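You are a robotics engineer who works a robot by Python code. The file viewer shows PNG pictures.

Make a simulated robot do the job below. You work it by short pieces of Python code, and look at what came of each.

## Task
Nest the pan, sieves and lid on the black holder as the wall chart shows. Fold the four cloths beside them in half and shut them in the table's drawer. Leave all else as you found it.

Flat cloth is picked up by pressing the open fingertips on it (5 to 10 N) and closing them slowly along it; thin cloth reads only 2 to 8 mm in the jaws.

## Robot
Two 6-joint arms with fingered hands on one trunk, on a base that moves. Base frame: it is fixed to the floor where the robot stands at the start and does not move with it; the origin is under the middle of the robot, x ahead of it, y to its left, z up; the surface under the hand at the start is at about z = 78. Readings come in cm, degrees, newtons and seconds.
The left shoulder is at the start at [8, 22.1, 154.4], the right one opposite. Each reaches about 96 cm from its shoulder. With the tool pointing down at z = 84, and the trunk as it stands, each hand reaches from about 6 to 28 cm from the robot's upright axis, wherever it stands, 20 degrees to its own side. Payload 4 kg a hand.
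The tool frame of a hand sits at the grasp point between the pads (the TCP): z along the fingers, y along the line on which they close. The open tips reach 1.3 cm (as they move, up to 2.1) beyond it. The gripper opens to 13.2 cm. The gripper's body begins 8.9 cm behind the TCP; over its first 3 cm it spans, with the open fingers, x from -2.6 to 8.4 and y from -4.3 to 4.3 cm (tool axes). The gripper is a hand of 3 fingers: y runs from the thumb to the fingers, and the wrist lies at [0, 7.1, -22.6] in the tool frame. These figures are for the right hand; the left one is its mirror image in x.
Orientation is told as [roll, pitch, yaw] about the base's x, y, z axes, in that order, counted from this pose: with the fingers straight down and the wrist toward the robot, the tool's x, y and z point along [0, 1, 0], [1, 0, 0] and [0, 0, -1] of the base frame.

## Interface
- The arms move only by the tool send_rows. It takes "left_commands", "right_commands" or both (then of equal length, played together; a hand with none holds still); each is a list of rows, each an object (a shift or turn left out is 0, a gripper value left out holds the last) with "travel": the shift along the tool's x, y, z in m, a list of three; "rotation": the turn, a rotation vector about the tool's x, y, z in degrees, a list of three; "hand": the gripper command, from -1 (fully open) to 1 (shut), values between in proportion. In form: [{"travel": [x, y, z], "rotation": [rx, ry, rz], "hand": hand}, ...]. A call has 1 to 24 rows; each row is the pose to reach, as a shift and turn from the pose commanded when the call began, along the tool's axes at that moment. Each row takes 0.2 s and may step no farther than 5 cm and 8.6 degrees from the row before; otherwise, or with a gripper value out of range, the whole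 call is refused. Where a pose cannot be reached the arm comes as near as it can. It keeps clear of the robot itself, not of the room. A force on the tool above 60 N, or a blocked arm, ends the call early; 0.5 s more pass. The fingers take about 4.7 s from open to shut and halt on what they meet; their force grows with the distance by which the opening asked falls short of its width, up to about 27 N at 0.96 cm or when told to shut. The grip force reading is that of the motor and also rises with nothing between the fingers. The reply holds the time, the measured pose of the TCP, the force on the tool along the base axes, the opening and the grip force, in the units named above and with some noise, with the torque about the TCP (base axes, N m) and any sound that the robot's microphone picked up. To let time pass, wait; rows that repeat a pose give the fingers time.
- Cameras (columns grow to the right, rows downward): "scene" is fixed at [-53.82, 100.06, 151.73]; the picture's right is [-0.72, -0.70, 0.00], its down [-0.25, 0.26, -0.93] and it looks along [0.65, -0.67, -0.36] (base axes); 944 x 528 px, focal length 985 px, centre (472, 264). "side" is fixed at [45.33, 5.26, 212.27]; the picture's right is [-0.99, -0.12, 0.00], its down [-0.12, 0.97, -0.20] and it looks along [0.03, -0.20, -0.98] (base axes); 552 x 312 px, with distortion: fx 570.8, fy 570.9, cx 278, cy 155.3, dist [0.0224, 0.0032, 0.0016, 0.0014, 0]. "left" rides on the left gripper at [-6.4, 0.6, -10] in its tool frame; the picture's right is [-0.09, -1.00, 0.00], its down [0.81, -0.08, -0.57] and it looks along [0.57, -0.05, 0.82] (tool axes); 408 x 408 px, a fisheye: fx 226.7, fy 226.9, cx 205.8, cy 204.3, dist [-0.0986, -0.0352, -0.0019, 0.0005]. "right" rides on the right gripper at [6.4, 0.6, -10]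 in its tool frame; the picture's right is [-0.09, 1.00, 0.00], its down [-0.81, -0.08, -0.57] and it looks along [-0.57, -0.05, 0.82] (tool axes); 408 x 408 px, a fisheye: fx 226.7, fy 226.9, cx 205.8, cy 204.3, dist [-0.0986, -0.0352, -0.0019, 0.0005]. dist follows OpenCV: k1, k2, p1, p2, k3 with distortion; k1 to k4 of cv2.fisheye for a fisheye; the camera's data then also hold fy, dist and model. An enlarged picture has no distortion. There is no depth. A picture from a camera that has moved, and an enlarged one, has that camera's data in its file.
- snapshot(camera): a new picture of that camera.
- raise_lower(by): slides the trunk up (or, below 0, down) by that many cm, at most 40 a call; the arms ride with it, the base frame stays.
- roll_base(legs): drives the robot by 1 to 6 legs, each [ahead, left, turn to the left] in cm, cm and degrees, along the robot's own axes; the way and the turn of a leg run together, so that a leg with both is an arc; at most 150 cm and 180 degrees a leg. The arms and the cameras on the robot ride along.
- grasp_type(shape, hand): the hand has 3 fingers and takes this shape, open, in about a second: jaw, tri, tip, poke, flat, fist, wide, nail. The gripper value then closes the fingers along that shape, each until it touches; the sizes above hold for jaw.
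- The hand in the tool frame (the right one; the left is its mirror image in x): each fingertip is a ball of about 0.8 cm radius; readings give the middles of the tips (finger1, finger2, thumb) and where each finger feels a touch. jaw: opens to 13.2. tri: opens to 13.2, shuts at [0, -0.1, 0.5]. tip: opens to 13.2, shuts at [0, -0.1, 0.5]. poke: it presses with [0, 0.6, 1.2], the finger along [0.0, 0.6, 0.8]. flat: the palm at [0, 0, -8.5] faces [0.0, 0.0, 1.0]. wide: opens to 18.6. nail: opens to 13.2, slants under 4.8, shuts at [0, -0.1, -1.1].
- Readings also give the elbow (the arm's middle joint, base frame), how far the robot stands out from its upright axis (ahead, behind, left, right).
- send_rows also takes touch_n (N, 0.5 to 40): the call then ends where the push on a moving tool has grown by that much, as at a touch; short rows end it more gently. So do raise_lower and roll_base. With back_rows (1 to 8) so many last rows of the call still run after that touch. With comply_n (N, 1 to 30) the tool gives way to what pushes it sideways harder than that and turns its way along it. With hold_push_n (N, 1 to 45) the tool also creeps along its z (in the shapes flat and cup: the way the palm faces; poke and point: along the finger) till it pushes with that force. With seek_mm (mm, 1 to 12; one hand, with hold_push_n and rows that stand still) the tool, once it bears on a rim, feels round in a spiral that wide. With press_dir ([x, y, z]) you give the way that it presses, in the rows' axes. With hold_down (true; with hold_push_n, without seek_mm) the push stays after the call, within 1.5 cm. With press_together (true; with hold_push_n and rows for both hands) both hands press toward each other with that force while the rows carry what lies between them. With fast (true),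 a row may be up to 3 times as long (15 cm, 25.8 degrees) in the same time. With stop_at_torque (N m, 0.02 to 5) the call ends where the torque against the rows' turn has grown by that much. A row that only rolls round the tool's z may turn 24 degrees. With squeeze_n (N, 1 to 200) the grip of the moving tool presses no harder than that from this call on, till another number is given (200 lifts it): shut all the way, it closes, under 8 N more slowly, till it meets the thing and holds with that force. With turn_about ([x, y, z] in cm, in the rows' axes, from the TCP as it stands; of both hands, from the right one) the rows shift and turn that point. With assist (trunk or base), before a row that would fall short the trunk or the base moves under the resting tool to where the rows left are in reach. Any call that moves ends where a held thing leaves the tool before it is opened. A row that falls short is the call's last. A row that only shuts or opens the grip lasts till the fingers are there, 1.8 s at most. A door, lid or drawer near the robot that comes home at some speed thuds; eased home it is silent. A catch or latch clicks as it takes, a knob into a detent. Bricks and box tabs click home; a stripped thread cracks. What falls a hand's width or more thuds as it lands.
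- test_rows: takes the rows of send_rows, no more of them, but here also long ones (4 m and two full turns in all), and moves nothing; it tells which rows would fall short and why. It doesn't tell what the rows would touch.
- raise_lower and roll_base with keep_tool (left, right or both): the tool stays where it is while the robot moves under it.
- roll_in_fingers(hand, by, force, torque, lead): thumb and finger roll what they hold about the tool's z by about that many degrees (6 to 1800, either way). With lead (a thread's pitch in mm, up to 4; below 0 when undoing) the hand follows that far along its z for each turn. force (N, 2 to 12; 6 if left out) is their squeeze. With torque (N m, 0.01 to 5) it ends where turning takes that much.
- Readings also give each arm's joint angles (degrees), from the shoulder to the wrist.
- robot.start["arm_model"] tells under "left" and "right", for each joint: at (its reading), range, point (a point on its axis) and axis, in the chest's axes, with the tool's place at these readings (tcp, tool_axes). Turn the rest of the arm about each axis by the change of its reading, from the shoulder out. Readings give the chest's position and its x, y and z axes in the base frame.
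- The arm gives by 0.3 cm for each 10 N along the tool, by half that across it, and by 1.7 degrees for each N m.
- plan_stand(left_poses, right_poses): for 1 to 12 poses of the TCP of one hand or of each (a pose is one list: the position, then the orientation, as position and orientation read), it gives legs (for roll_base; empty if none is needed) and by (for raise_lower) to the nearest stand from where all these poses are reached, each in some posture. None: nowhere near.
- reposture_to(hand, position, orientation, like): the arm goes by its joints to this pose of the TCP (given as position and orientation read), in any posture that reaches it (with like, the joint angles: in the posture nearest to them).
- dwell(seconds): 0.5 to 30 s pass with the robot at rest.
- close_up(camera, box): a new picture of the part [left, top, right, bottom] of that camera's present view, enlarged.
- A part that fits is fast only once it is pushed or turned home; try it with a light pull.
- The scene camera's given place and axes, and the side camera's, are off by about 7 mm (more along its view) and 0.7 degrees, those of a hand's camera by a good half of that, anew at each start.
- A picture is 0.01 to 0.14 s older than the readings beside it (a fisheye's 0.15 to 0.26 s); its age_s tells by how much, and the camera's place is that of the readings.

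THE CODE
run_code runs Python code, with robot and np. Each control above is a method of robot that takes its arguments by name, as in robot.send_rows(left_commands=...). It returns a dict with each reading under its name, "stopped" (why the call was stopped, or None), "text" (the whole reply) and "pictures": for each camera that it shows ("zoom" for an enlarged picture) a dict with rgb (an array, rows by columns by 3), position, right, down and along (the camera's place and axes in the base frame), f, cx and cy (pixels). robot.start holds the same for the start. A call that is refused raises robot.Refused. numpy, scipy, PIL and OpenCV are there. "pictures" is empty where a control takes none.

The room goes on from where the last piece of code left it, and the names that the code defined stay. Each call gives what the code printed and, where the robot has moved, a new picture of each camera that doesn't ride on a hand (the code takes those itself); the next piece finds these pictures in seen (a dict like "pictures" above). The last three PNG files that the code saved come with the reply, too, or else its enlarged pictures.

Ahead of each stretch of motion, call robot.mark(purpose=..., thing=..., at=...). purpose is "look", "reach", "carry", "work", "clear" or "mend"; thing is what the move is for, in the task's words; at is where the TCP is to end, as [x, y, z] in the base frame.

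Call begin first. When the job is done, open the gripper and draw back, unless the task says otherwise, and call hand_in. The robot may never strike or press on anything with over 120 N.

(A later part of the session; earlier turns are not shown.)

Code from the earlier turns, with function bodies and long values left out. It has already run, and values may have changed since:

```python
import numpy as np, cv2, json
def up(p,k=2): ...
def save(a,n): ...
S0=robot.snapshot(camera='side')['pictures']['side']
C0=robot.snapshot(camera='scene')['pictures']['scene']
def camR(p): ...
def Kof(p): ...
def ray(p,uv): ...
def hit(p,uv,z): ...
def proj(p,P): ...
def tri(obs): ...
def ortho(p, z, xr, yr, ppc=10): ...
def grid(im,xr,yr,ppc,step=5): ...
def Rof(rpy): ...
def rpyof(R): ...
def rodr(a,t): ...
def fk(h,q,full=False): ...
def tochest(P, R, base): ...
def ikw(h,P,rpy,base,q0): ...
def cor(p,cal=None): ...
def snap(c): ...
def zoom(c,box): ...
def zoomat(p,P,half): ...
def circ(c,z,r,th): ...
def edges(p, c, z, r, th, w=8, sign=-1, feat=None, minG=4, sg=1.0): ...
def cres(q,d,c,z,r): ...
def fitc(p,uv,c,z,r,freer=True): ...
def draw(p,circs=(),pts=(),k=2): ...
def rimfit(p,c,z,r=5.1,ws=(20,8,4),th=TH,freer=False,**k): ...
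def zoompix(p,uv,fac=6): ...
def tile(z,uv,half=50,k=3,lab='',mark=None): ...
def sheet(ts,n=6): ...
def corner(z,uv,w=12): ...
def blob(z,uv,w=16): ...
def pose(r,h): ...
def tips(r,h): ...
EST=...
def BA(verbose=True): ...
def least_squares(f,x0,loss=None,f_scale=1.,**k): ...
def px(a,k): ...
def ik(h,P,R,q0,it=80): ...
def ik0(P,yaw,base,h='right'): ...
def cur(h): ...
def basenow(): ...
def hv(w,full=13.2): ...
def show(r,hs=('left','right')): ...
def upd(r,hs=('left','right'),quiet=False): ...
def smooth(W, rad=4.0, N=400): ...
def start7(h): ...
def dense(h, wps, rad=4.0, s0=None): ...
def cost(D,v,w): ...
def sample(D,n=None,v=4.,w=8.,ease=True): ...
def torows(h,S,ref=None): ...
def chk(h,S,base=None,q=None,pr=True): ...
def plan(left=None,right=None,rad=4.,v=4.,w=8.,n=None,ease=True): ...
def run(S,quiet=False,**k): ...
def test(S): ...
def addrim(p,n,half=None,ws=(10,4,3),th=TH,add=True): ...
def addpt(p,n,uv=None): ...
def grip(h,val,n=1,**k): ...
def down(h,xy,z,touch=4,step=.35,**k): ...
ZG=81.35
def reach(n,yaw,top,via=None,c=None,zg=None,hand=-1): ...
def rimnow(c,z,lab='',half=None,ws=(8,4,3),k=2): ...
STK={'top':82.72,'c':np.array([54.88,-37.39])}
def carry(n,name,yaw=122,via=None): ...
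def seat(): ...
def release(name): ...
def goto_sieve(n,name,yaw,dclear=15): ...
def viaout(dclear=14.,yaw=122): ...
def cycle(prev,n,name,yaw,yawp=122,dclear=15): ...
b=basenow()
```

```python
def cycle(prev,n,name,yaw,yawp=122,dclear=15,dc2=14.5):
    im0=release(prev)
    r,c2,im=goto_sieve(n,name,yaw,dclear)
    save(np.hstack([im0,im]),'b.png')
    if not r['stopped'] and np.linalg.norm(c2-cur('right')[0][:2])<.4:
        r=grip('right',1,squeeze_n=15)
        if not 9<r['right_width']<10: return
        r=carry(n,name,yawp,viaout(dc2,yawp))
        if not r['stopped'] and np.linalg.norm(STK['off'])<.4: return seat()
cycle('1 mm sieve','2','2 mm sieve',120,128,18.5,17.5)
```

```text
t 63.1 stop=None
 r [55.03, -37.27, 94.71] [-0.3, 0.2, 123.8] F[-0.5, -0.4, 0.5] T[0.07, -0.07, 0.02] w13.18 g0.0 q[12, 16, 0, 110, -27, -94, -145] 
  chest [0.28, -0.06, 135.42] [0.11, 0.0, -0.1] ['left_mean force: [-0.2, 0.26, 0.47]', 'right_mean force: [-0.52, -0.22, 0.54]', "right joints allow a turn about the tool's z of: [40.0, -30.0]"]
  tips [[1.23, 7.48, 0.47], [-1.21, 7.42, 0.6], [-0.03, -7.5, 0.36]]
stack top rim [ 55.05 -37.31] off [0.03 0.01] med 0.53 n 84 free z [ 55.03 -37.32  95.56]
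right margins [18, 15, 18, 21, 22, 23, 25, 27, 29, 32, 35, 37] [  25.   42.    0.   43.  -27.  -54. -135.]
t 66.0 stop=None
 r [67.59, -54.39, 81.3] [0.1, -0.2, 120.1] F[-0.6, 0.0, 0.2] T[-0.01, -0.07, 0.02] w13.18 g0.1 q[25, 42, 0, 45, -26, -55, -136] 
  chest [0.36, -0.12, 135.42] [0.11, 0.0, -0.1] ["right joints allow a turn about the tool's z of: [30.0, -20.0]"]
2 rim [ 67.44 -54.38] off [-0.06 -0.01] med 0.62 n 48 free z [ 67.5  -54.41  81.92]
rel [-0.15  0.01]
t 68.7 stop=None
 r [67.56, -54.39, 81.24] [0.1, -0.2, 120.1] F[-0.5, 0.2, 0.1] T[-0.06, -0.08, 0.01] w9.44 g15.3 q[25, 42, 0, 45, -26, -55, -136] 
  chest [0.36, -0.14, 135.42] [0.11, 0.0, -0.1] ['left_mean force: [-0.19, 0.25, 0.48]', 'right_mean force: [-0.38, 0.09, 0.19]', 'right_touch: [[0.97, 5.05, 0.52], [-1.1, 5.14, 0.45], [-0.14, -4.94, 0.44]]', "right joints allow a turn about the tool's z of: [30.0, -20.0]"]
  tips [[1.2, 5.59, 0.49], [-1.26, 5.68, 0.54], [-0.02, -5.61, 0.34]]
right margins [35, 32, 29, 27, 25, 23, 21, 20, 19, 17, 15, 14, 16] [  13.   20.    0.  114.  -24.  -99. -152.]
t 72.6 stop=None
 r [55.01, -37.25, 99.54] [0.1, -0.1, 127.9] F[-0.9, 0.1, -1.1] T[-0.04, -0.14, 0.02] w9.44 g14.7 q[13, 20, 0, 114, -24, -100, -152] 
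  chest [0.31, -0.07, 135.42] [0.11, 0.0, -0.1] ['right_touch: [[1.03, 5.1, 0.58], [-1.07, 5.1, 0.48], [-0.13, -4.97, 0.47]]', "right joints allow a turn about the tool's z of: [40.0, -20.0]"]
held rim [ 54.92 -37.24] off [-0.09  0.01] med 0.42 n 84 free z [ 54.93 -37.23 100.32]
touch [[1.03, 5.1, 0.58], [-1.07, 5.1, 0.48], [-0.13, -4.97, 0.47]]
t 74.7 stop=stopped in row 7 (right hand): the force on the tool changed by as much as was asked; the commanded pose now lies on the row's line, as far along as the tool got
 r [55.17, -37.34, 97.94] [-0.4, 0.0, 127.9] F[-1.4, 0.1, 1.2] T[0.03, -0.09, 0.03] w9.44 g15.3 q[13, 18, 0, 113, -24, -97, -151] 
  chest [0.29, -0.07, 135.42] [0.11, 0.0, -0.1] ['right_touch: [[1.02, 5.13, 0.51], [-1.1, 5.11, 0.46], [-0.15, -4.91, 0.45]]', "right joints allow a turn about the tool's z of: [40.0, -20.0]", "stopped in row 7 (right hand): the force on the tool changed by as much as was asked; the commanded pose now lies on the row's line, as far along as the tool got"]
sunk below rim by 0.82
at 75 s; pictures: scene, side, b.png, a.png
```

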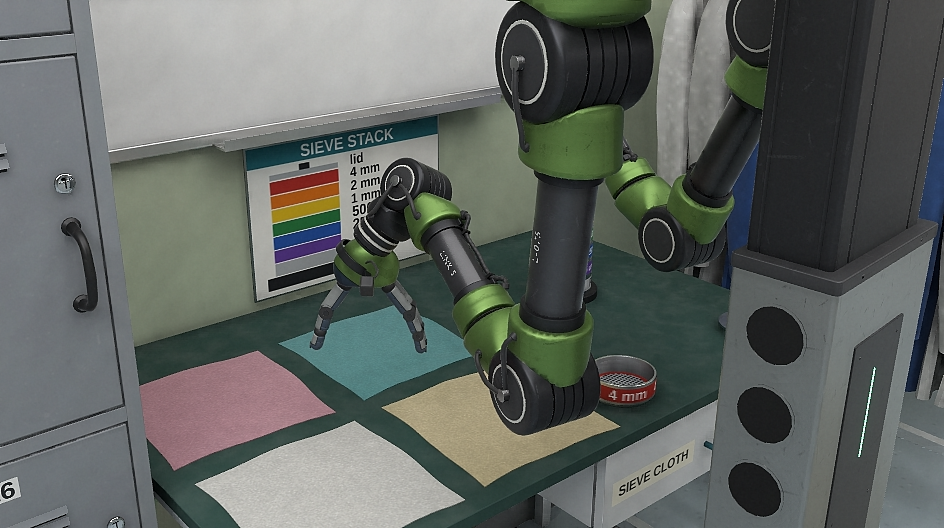

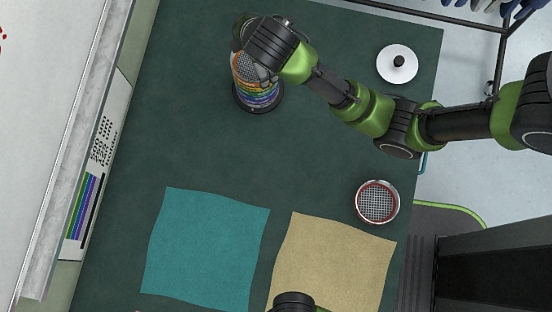

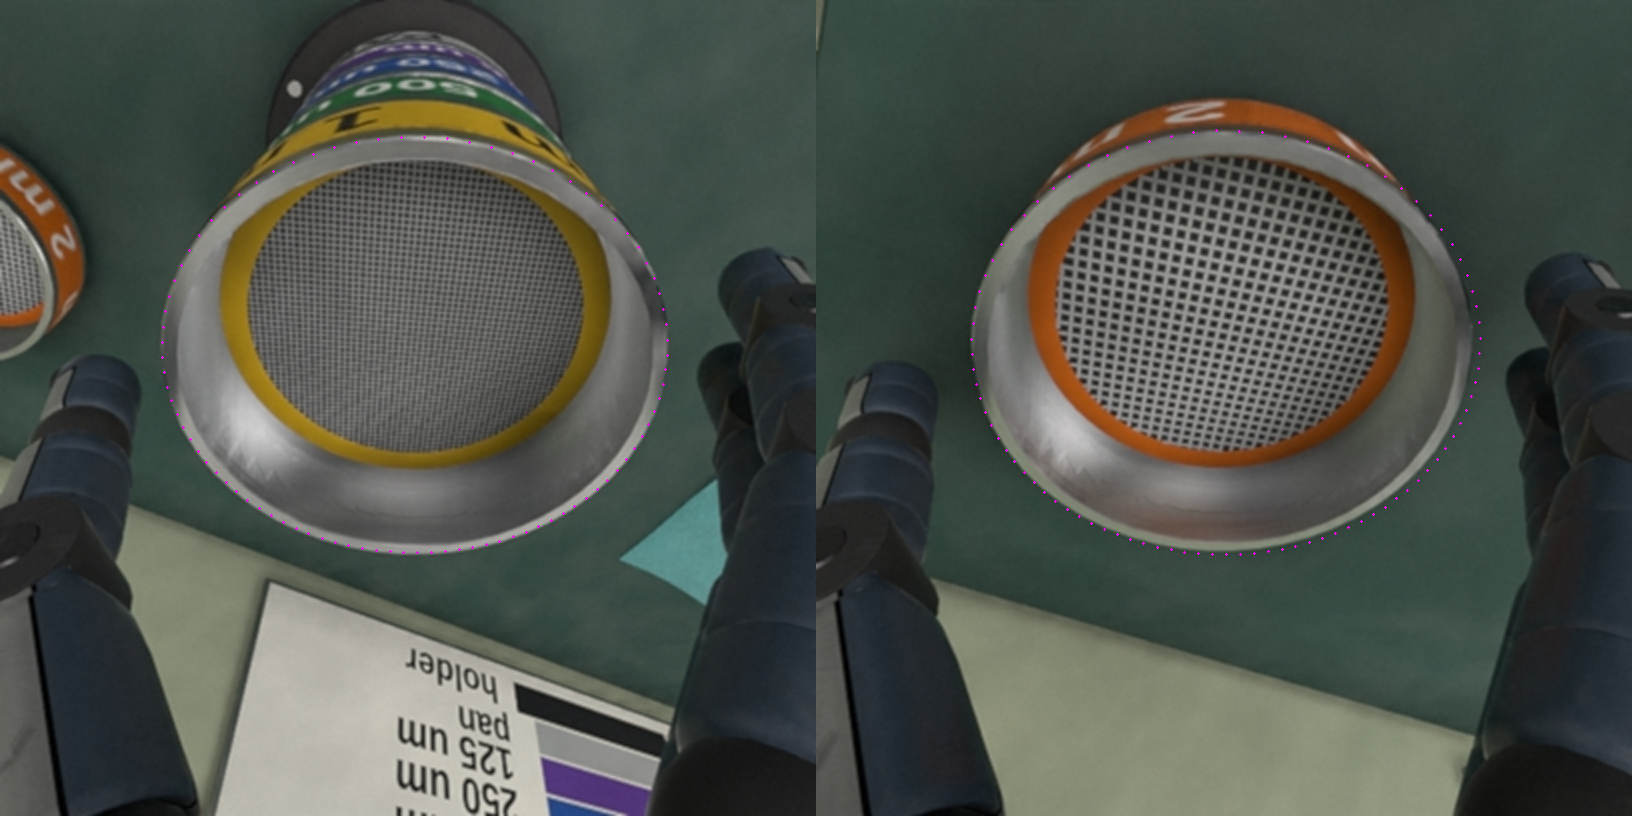

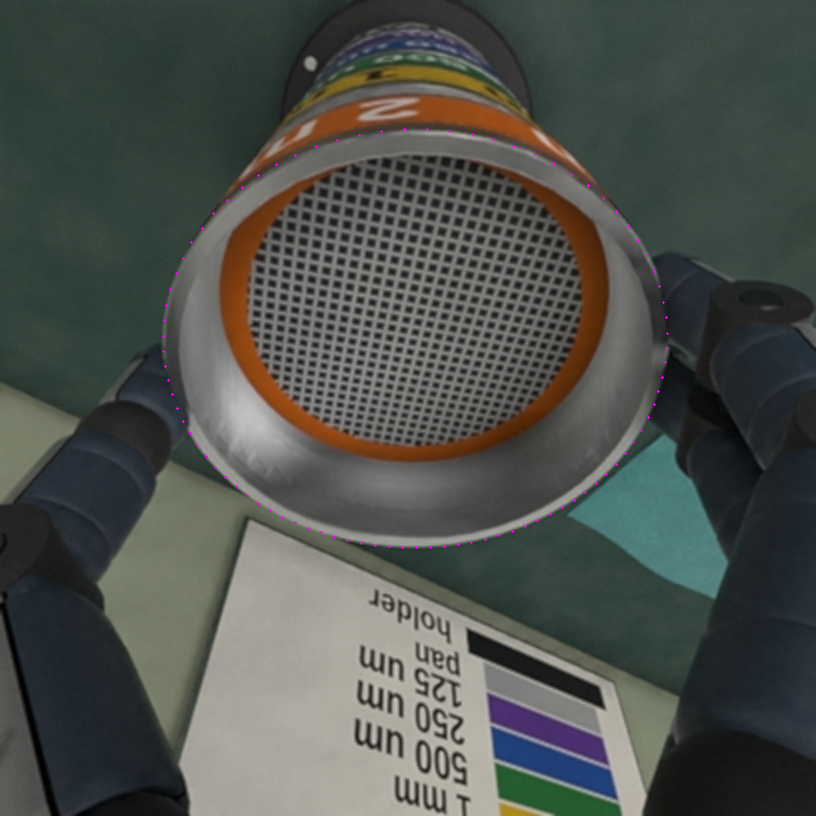

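```python
im0=release('2 mm sieve')
c=EST['c']['4'];sc=STK['c'];m=sc+(c-sc)*15/np.linalg.norm(c-sc)
for yaw in (125,140):
    via=[(m[0],m[1],103,0,0,(128+yaw)/2,-1),(c[0],c[1],86,0,0,yaw,-1)]
    S=reach('4',yaw,STK['top'],via);test(S)
    for dz in (8,14):
        b=basenow();S2=S['right'].copy();chk('right',S2,(b[0],b[1],b[2],b[3]+dz))
S3=snap('side');zl=zoomat(S3,[21,-49,79.3],28)
cl,rl,uv,m_=rimfit(zl,(21.2,-49.2),79.25,5.13,ws=(14,6,3),freer=True);print('lid',cl,rl,m_,len(uv))
save(draw(zl,[(cl,79.25,rl),(cl,81.5,1.15)],[],3),'a.png')
```

```text
t 76.0 stop=None
 r [55.18, -37.33, 97.93] [-0.4, 0.2, 127.9] F[-1.0, 0.3, 1.0] T[-0.05, -0.14, 0.02] w13.18 g0.1 q[13, 18, 0, 113, -24, -97, -151] 
  chest [0.29, -0.06, 135.42] [0.11, 0.0, -0.1] ['left_mean force: [-0.14, 0.1, 0.4]', 'right_mean force: [-0.92, 0.21, 1.07]', "right joints allow a turn about the tool's z of: [40.0, -20.0]"]
  tips [[1.19, 7.4, 0.52], [-1.16, 7.51, 0.48], [-0.01, -7.48, 0.41]]
stack top rim [ 55.1  -37.33] off [ 0.06 -0.02] med 0.45 n 85 free z [ 55.09 -37.34  98.76]
right margins [15, 10, 7, 4, 2, 0, 1, 3, 2, 2, 3, 4, 3, 1, 4, 6] [ -52.  -30.    0.  131.  -41. -109.  -84.]
every row is in reach
right fingertips at the last pose, as now bent (base frame): [[18.3, -8.0, 80.9], [20.2, -6.5, 80.8], [27.9, -19.5, 81.0]]
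right margins [25, 21, 19, 17, 14, 13, 12, 12, 12, 12, 14, 15, 14, 12, 14, 16] [-52. -30.   0. 118. -38. -99. -76.]
right margins [29, 27, 28, 26, 24, 20, 20, 19, 20, 21, 23, 24, 21, 19, 22, 24] [-52. -28.   0. 106. -38. -91. -70.]
right margins [15, 10, 8, 5, 3, 2, 4, 2, 1, 0, 1, 2, 4, 7, 12, 14] [-53. -33.   0. 133. -40. -99. -94.]
every row is in reach
right fingertips at the last pose, as now bent (base frame): [[17.1, -9.5, 80.9], [18.5, -7.6, 80.9], [29.3, -18.2, 81.0]]
right margins [25, 22, 20, 18, 17, 13, 11, 10, 10, 11, 12, 14, 16, 20, 24, 26] [-53. -33.   0. 119. -40. -89. -86.]
right margins [29, 27, 26, 27, 23, 19, 18, 18, 19, 20, 22, 24, 27, 29, 31, 33] [-53. -30.   0. 108. -40. -82. -80.]
lid [ 21.74 -48.13] 5.1517057774380755 0.014358190880034932 90
at 76 s; pictures: scene, side, a.png
```

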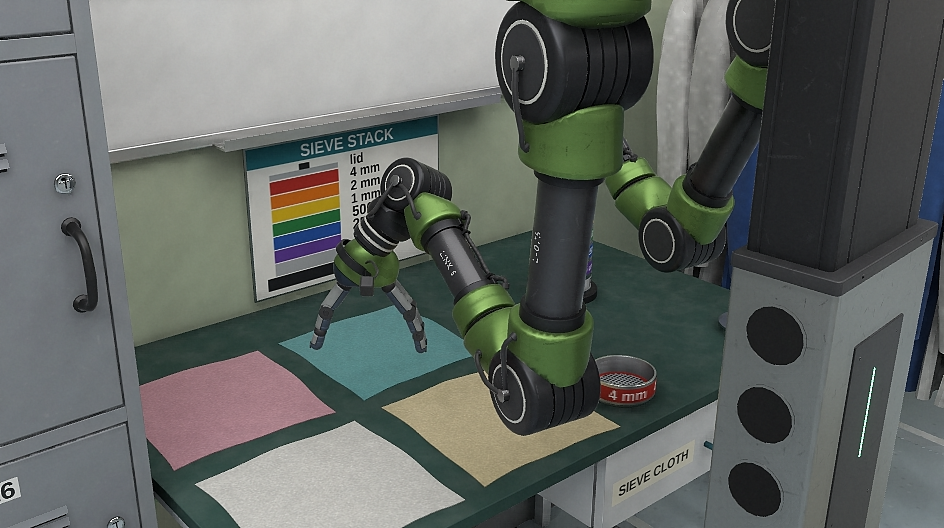

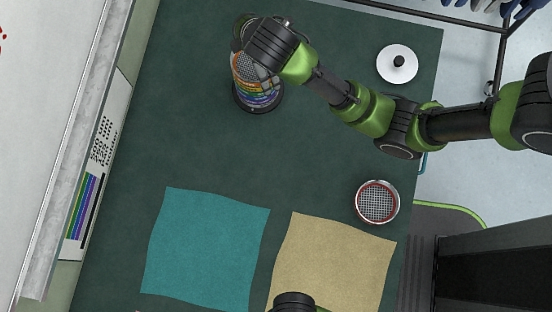

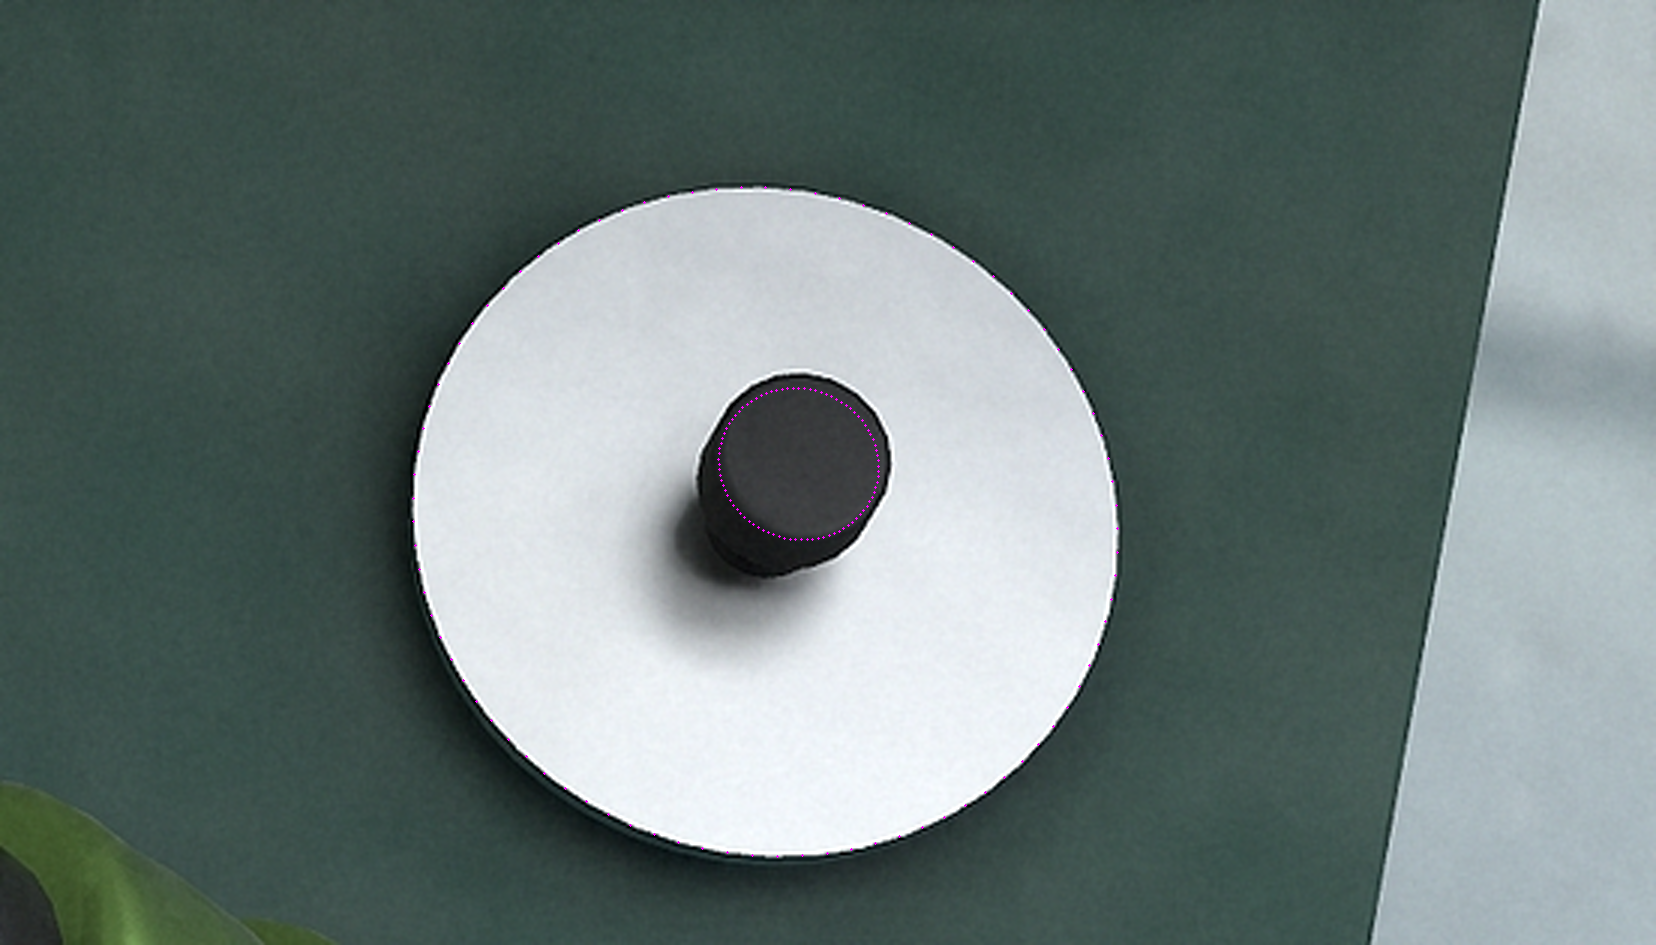

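```python
upd(robot.raise_lower(by=6))
c=EST['c']['4'];robot.mark(purpose='reach',thing='4 mm sieve',at=[float(c[0]),float(c[1]),ZG])
w=start7('right');m=sc+(c-sc)*14/np.linalg.norm(c-sc)
S=plan(right=[(m[0],m[1],w[2]-.3,0,0,131,-1),(c[0],c[1],86.5,0,0,136,-1),(c[0],c[1],ZG,0,0,136,-1)],v=3.8,rad=[4,2.2]);chk('right',S['right'])
r=run(S);c2,im=rimnow(c,82.05,'4');save(im,'b.png')
if not r['stopped'] and np.linalg.norm(c2-cur('right')[0][:2])<.4:
    r=grip('right',1,squeeze_n=15)
    if 9<r['right_width']<10:
        r=carry('4','4 mm sieve',128,viaout(15,128))
        if not r['stopped'] and np.linalg.norm(STK['off'])<.4: seat()
```

```text
t 77.3 stop=None
 l [45.89, 18.11, 95.96] [-0.1, -0.2, -135.1] F[-0.3, -0.5, 0.1] T[0.08, -0.04, 0.0] w13.18 g0.1 q[-15, -2, 0, 123, -34, -98, -132]
 r [55.11, -37.39, 103.86] [-0.4, 0.2, 127.9] F[-0.7, -0.7, 0.1] T[0.13, -0.12, 0.01] w13.18 g0.0 q[13, 18, 0, 113, -24, -97, -151] 
  chest [0.25, -0.06, 141.45] [0.11, 0.0, -0.1] []
right margins [17, 15, 13, 12, 11, 9, 8, 8, 8, 9, 11, 13, 16, 19, 21] [-52. -32.   0. 122. -40. -94. -85.]
t 80.7 stop=None
 r [23.54, -13.31, 81.44] [0.5, -0.1, 135.9] F[-1.1, -0.2, -0.5] T[0.03, -0.2, 0.03] w13.18 g0.0 q[-53, -32, 0, 122, -40, -95, -85] 
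  chest [0.14, -0.04, 141.44] [0.11, 0.0, -0.1] ["right joints allow a turn about the tool's z of: [30.0, -70.0]"]
4 rim [ 23.56 -13.23] off [-0.14 -0.01] med 0.61 n 46 free z [ 23.64 -13.25  81.9 ]
t 83.2 stop=None
 r [23.52, -13.33, 81.41] [0.5, -0.2, 135.9] F[-1.2, -0.1, -0.3] T[0.0, -0.19, 0.03] w9.50 g15.5 q[-53, -32, 0, 122, -40, -95, -85] 
  chest [0.14, -0.04, 141.43] [0.11, 0.0, -0.1] ['left_mean force: [-0.2, -0.26, -0.13]', 'right_mean force: [-1.11, -0.25, -0.17]', 'right_touch: [[1.03, 4.99, 0.56], [-1.14, 5.06, 0.49], [-0.14, -5.02, 0.5]]', "right joints allow a turn about the tool's z of: [30.0, -70.0]"]
  tips [[1.25, 5.41, 0.47], [-1.2, 5.5, 0.43], [0.03, -5.64, 0.34]]
right margins [19, 16, 13, 10, 9, 7, 7, 7, 7, 8, 9, 10, 11, 13, 15, 18, 20] [  13.   18.    0.  111.  -24.  -95. -150.]
t 87.2 stop=None
 r [55.1, -37.18, 103.08] [-0.1, 0.2, 128.6] F[-0.7, 0.0, -1.2] T[0.0, -0.12, 0.01] w9.54 g14.6 q[13, 17, 0, 113, -24, -96, -151] 
  chest [0.28, -0.06, 141.44] [0.11, 0.0, -0.1] ['right_touch: [[0.92, 4.88, 0.46], [-1.17, 5.08, 0.53], [-0.09, -5.03, 0.39]]', "right joints allow a turn about the tool's z of: [40.0, -20.0]"]
held rim [ 55.28 -37.07] off [0.18 0.11] med 0.68 n 63 free z [ 55.27 -37.09 103.77]
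touch [[0.92, 4.88, 0.46], [-1.17, 5.08, 0.53], [-0.09, -5.03, 0.39]]
t 89.3 stop=stopped in row 7 (right hand): the force on the tool changed by as much as was asked; the commanded pose now lies on the row's line, as far along as the tool got
 r [55.06, -37.45, 101.28] [-0.1, -0.1, 128.1] F[-1.4, 0.0, 0.8] T[0.07, -0.05, 0.04] w9.54 g15.0 q[13, 16, 0, 111, -24, -94, -150] 
  chest [0.3, -0.07, 141.43] [0.11, 0.0, -0.1] ['right_touch: [[1.03, 4.9, 0.53], [-1.02, 4.95, 0.54], [-0.08, -4.98, 0.4]]', "right joints allow a turn about the tool's z of: [40.0, -20.0]", "stopped in row 7 (right hand): the force on the tool changed by as much as was asked; the commanded pose now lies on the row's line, as far along as the tool got"]
sunk below rim by 0.85
at 89 s; pictures: scene, side, b.png, a.png
```

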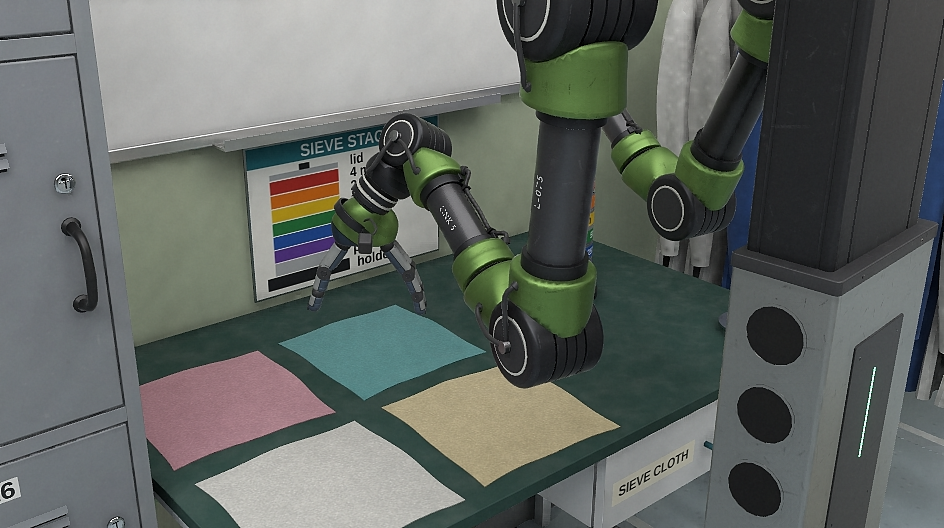

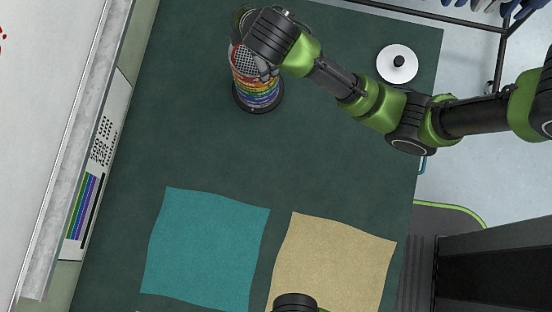

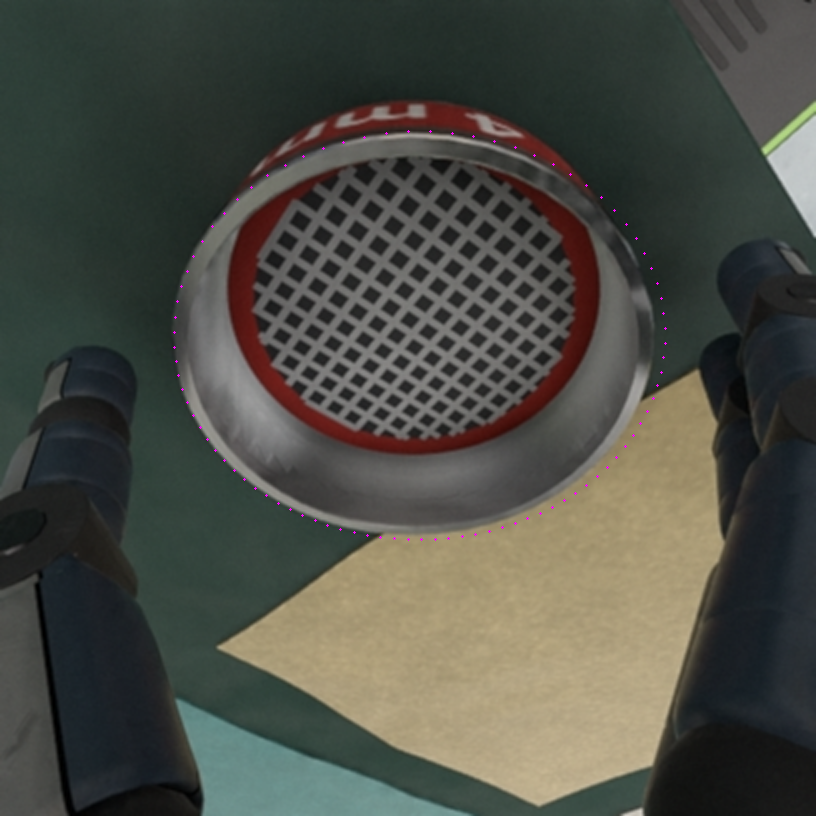

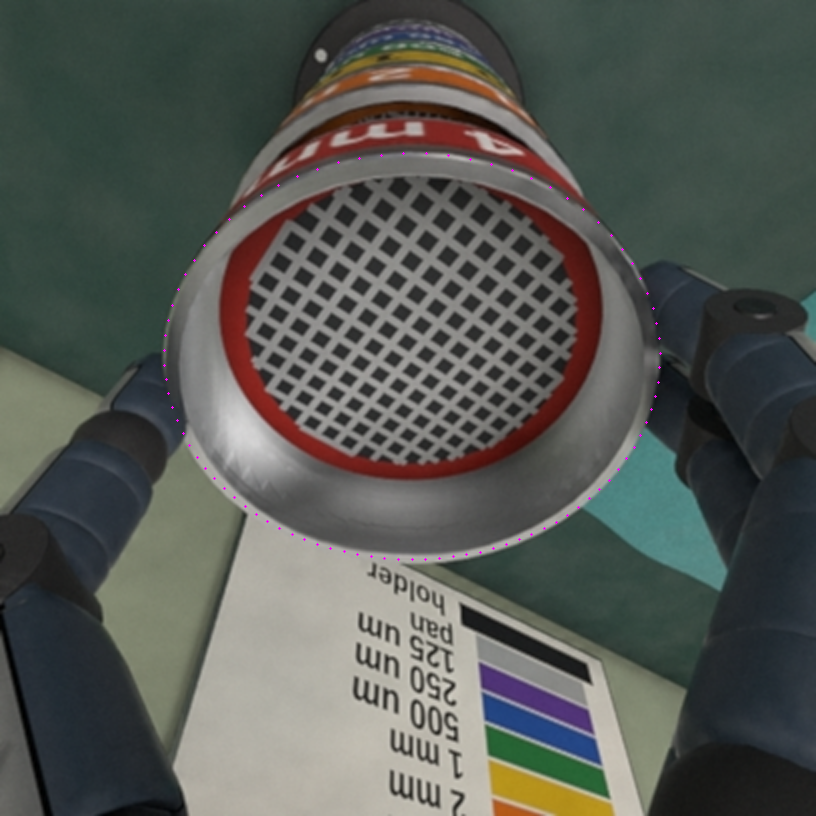

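```python
im0=release('4 mm sieve')
LID=cl.copy()
for yaw in (60,80,100):
    w=start7('right');m=sc+(LID-sc)*15/np.linalg.norm(LID-sc)
    S=plan(right=[(w[0],w[1],106.3,0,0,w[5],-1),(m[0],m[1],106.3,0,0,(128*2+yaw)/3,-.6),(LID[0],LID[1],86,0,0,yaw,.1),(LID[0],LID[1],81.5,0,0,yaw,.1)]);chk('right',S['right']);test(S)
Sc=cor(S0);Cc=cor(C0)
print('table front',hit(Sc,px([(1331,88),(1250,540),(1200,840)],3),78))
print('table left',hit(Cc,px([(308,962),(400,1054)],2),78))
zd=zoom('scene',[520,390,730,528]);save(up(zd,2),'a.png')
zb=zoom('side',[380,130,552,312]);save(up(zb,3),'b.png')
```

```text
t 90.9 stop=None
 r [55.01, -37.49, 101.3] [-0.1, 0.1, 128.1] F[-1.1, -0.2, 0.0] T[0.04, -0.15, 0.03] w13.15 g0.0 q[13, 16, 0, 111, -24, -93, -150] 
  chest [0.29, -0.06, 141.44] [0.11, 0.0, -0.1] ['left_mean force: [-0.38, -0.21, -0.15]', 'right_mean force: [-0.9, -0.18, 0.34]', "right joints allow a turn about the tool's z of: [40.0, -20.0]"]
  tips [[1.16, 7.43, 0.45], [-1.14, 7.36, 0.55], [0.0, -7.32, 0.41]]
stack top rim [ 55.27 -37.33] off [ 0.16 -0.  ] med 0.44 n 82 free z [ 55.25 -37.34 101.96]
right margins [19, 14, 11, 9, 7, 6, 7, 10, 12, 15, 18, 20, 23, 26, 31, 33] [  49.  -18.    0.  113.  -38.  -82. -108.]
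every row is in reach
right fingertips at the last pose, as now bent (base frame): [[24.4, -41.1, 81.0], [26.5, -42.3, 81.0], [18.1, -54.5, 81.0]]
right margins [19, 14, 12, 10, 9, 9, 11, 13, 13, 14, 16, 18, 20, 24, 29, 31] [  52.  -21.    0.  116.  -31.  -68. -127.]
every row is in reach
right fingertips at the last pose, as now bent (base frame): [[21.8, -40.6, 81.0], [24.2, -41.0, 81.0], [20.5, -55.4, 81.0]]
right margins [19, 14, 12, 11, 10, 11, 12, 11, 12, 13, 14, 16, 19, 18, 19, 20] [  57.  -24.    0.  117.  -17.  -57. -152.]
every row is in reach
right fingertips at the last pose, as now bent (base frame): [[19.3, -41.0, 81.0], [21.6, -40.6, 81.0], [23.0, -55.4, 81.0]]
table front [[ 10.87 -59.35  78.  ]
 [ 14.4  -20.2   78.  ]
 [ 16.32   3.5   78.  ]]
table left [[53.09 49.34 78.  ]
 [40.2  50.37 78.  ]]
at 91 s; pictures: scene, side, a.png, b.png
```

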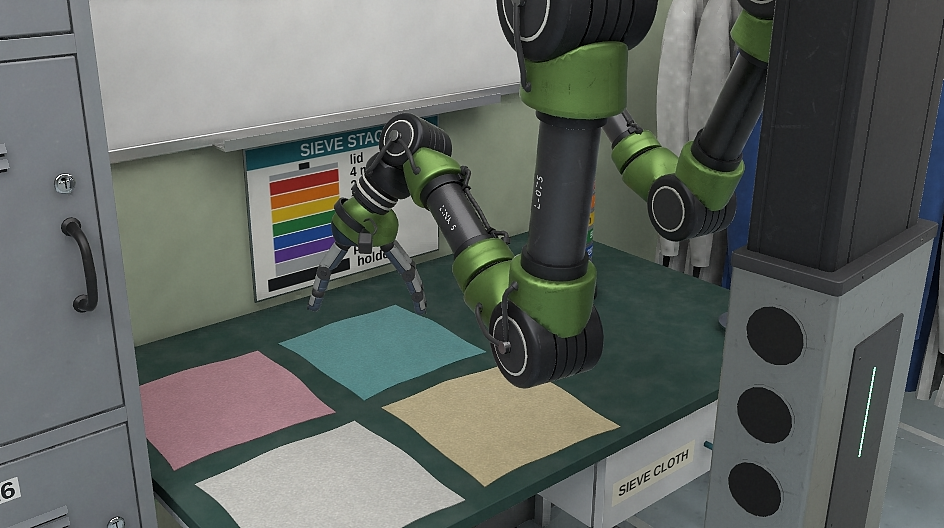

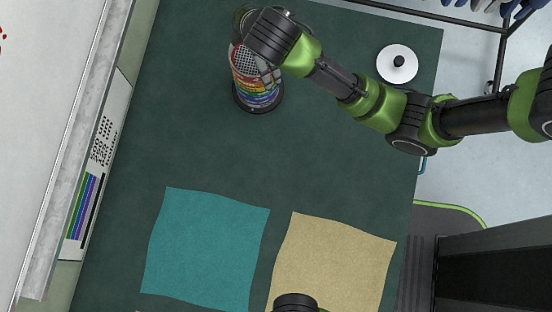

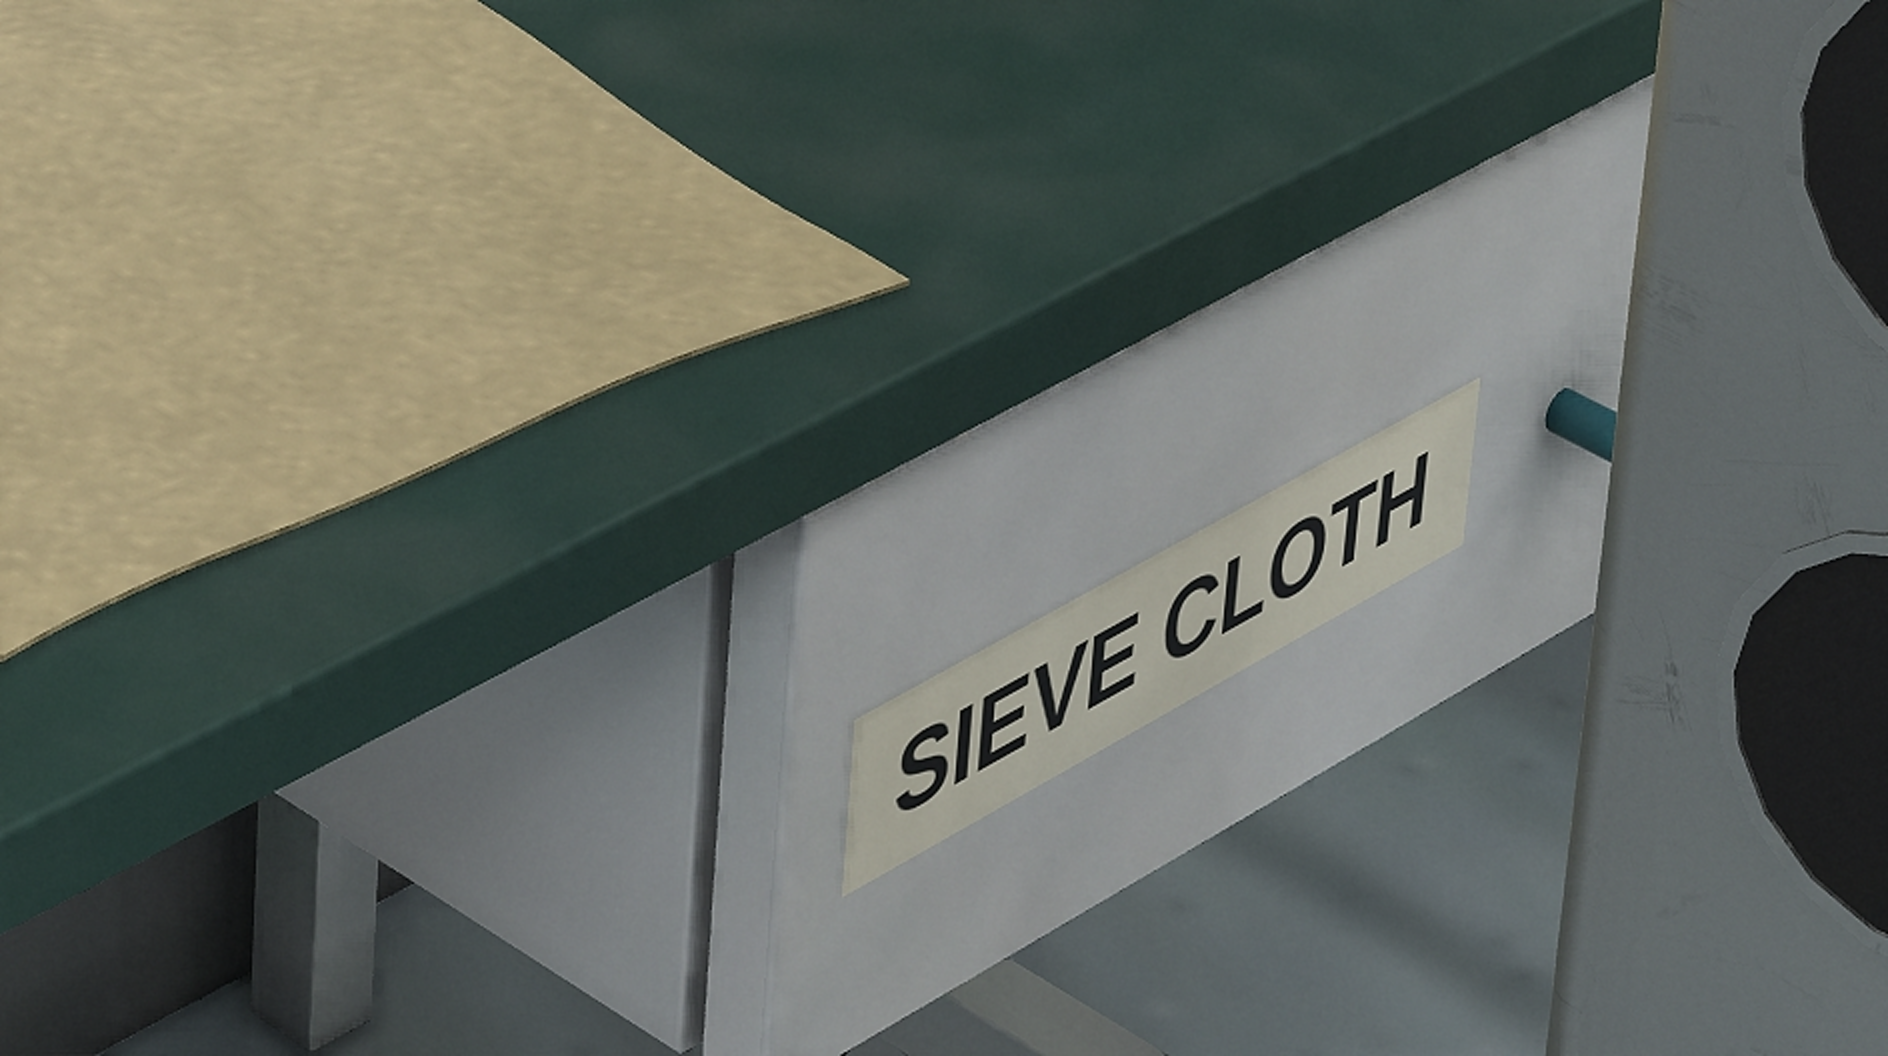

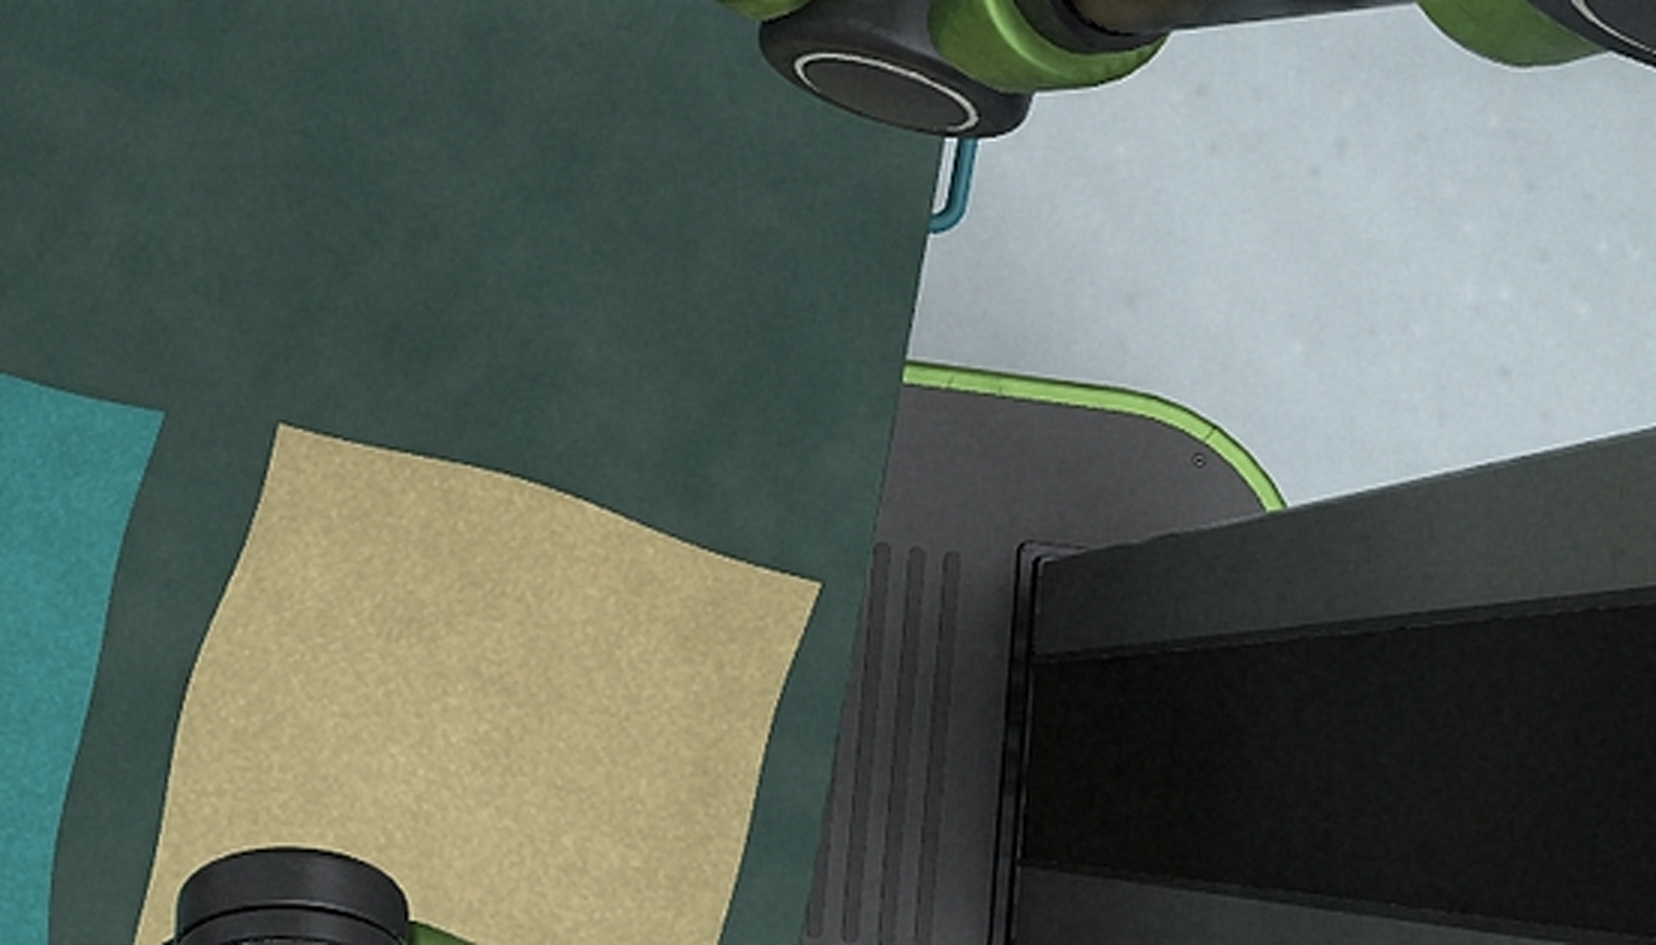

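```python
robot.mark(purpose='reach',thing='lid',at=[float(LID[0]),float(LID[1]),81.5])
yaw=88;w=start7('right');m=sc+(LID-sc)*15/np.linalg.norm(LID-sc)
g=LID-0.15*np.array([np.cos(np.radians(yaw)),np.sin(np.radians(yaw))])
S=plan(right=[(w[0],w[1],106.3,0,0,w[5],-1),(m[0],m[1],106.3,0,0,(128*2+yaw)/3,-.65),(g[0],g[1],86,0,0,yaw,.2),(g[0],g[1],81.5,0,0,yaw,.25)],v=3.8,rad=[2.2,4,2.2]);chk('right',S['right'])
r=run(S)
RL=snap('right');zz=zoomat(RL,[*LID,79.25],115)
c2,rr,uv,m_=rimfit(zz,LID,79.25,5.15,ws=(10,5,3));q=cor(zz);d=ray(q,uv);o=least_squares(lambda x:cres(q,d,x[:2],x[2],5.15)*zz['f'],[*c2,79.25],loss='cauchy');print(c2,o.x,len(uv))
save(np.hstack([draw(zz,[(c2,79.25,5.15),(c2,81.75,1.25)],[],2),up(RL)]),'a.png')
```

```text
right margins [19, 14, 12, 10, 9, 10, 12, 12, 13, 13, 14, 16, 18, 20, 23, 28, 31] [  54.  -22.    0.  116.  -26.  -63. -137.]
t 94.9 stop=None
 r [21.73, -48.25, 81.53] [0.0, -0.3, 88.2] F[-0.5, -0.3, 0.1] T[0.03, -0.09, 0.01] w4.93 g0.1 q[54, -22, 0, 117, -26, -64, -137] 
  chest [0.16, -0.04, 141.44] [0.11, 0.0, -0.1] ["right joints allow a turn about the tool's z of: [80.0, -20.0]"]
[ 21.79 -48.19] [ 21.79 -48.19  79.25] 74
at 95 s; pictures: scene, side, a.png
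```

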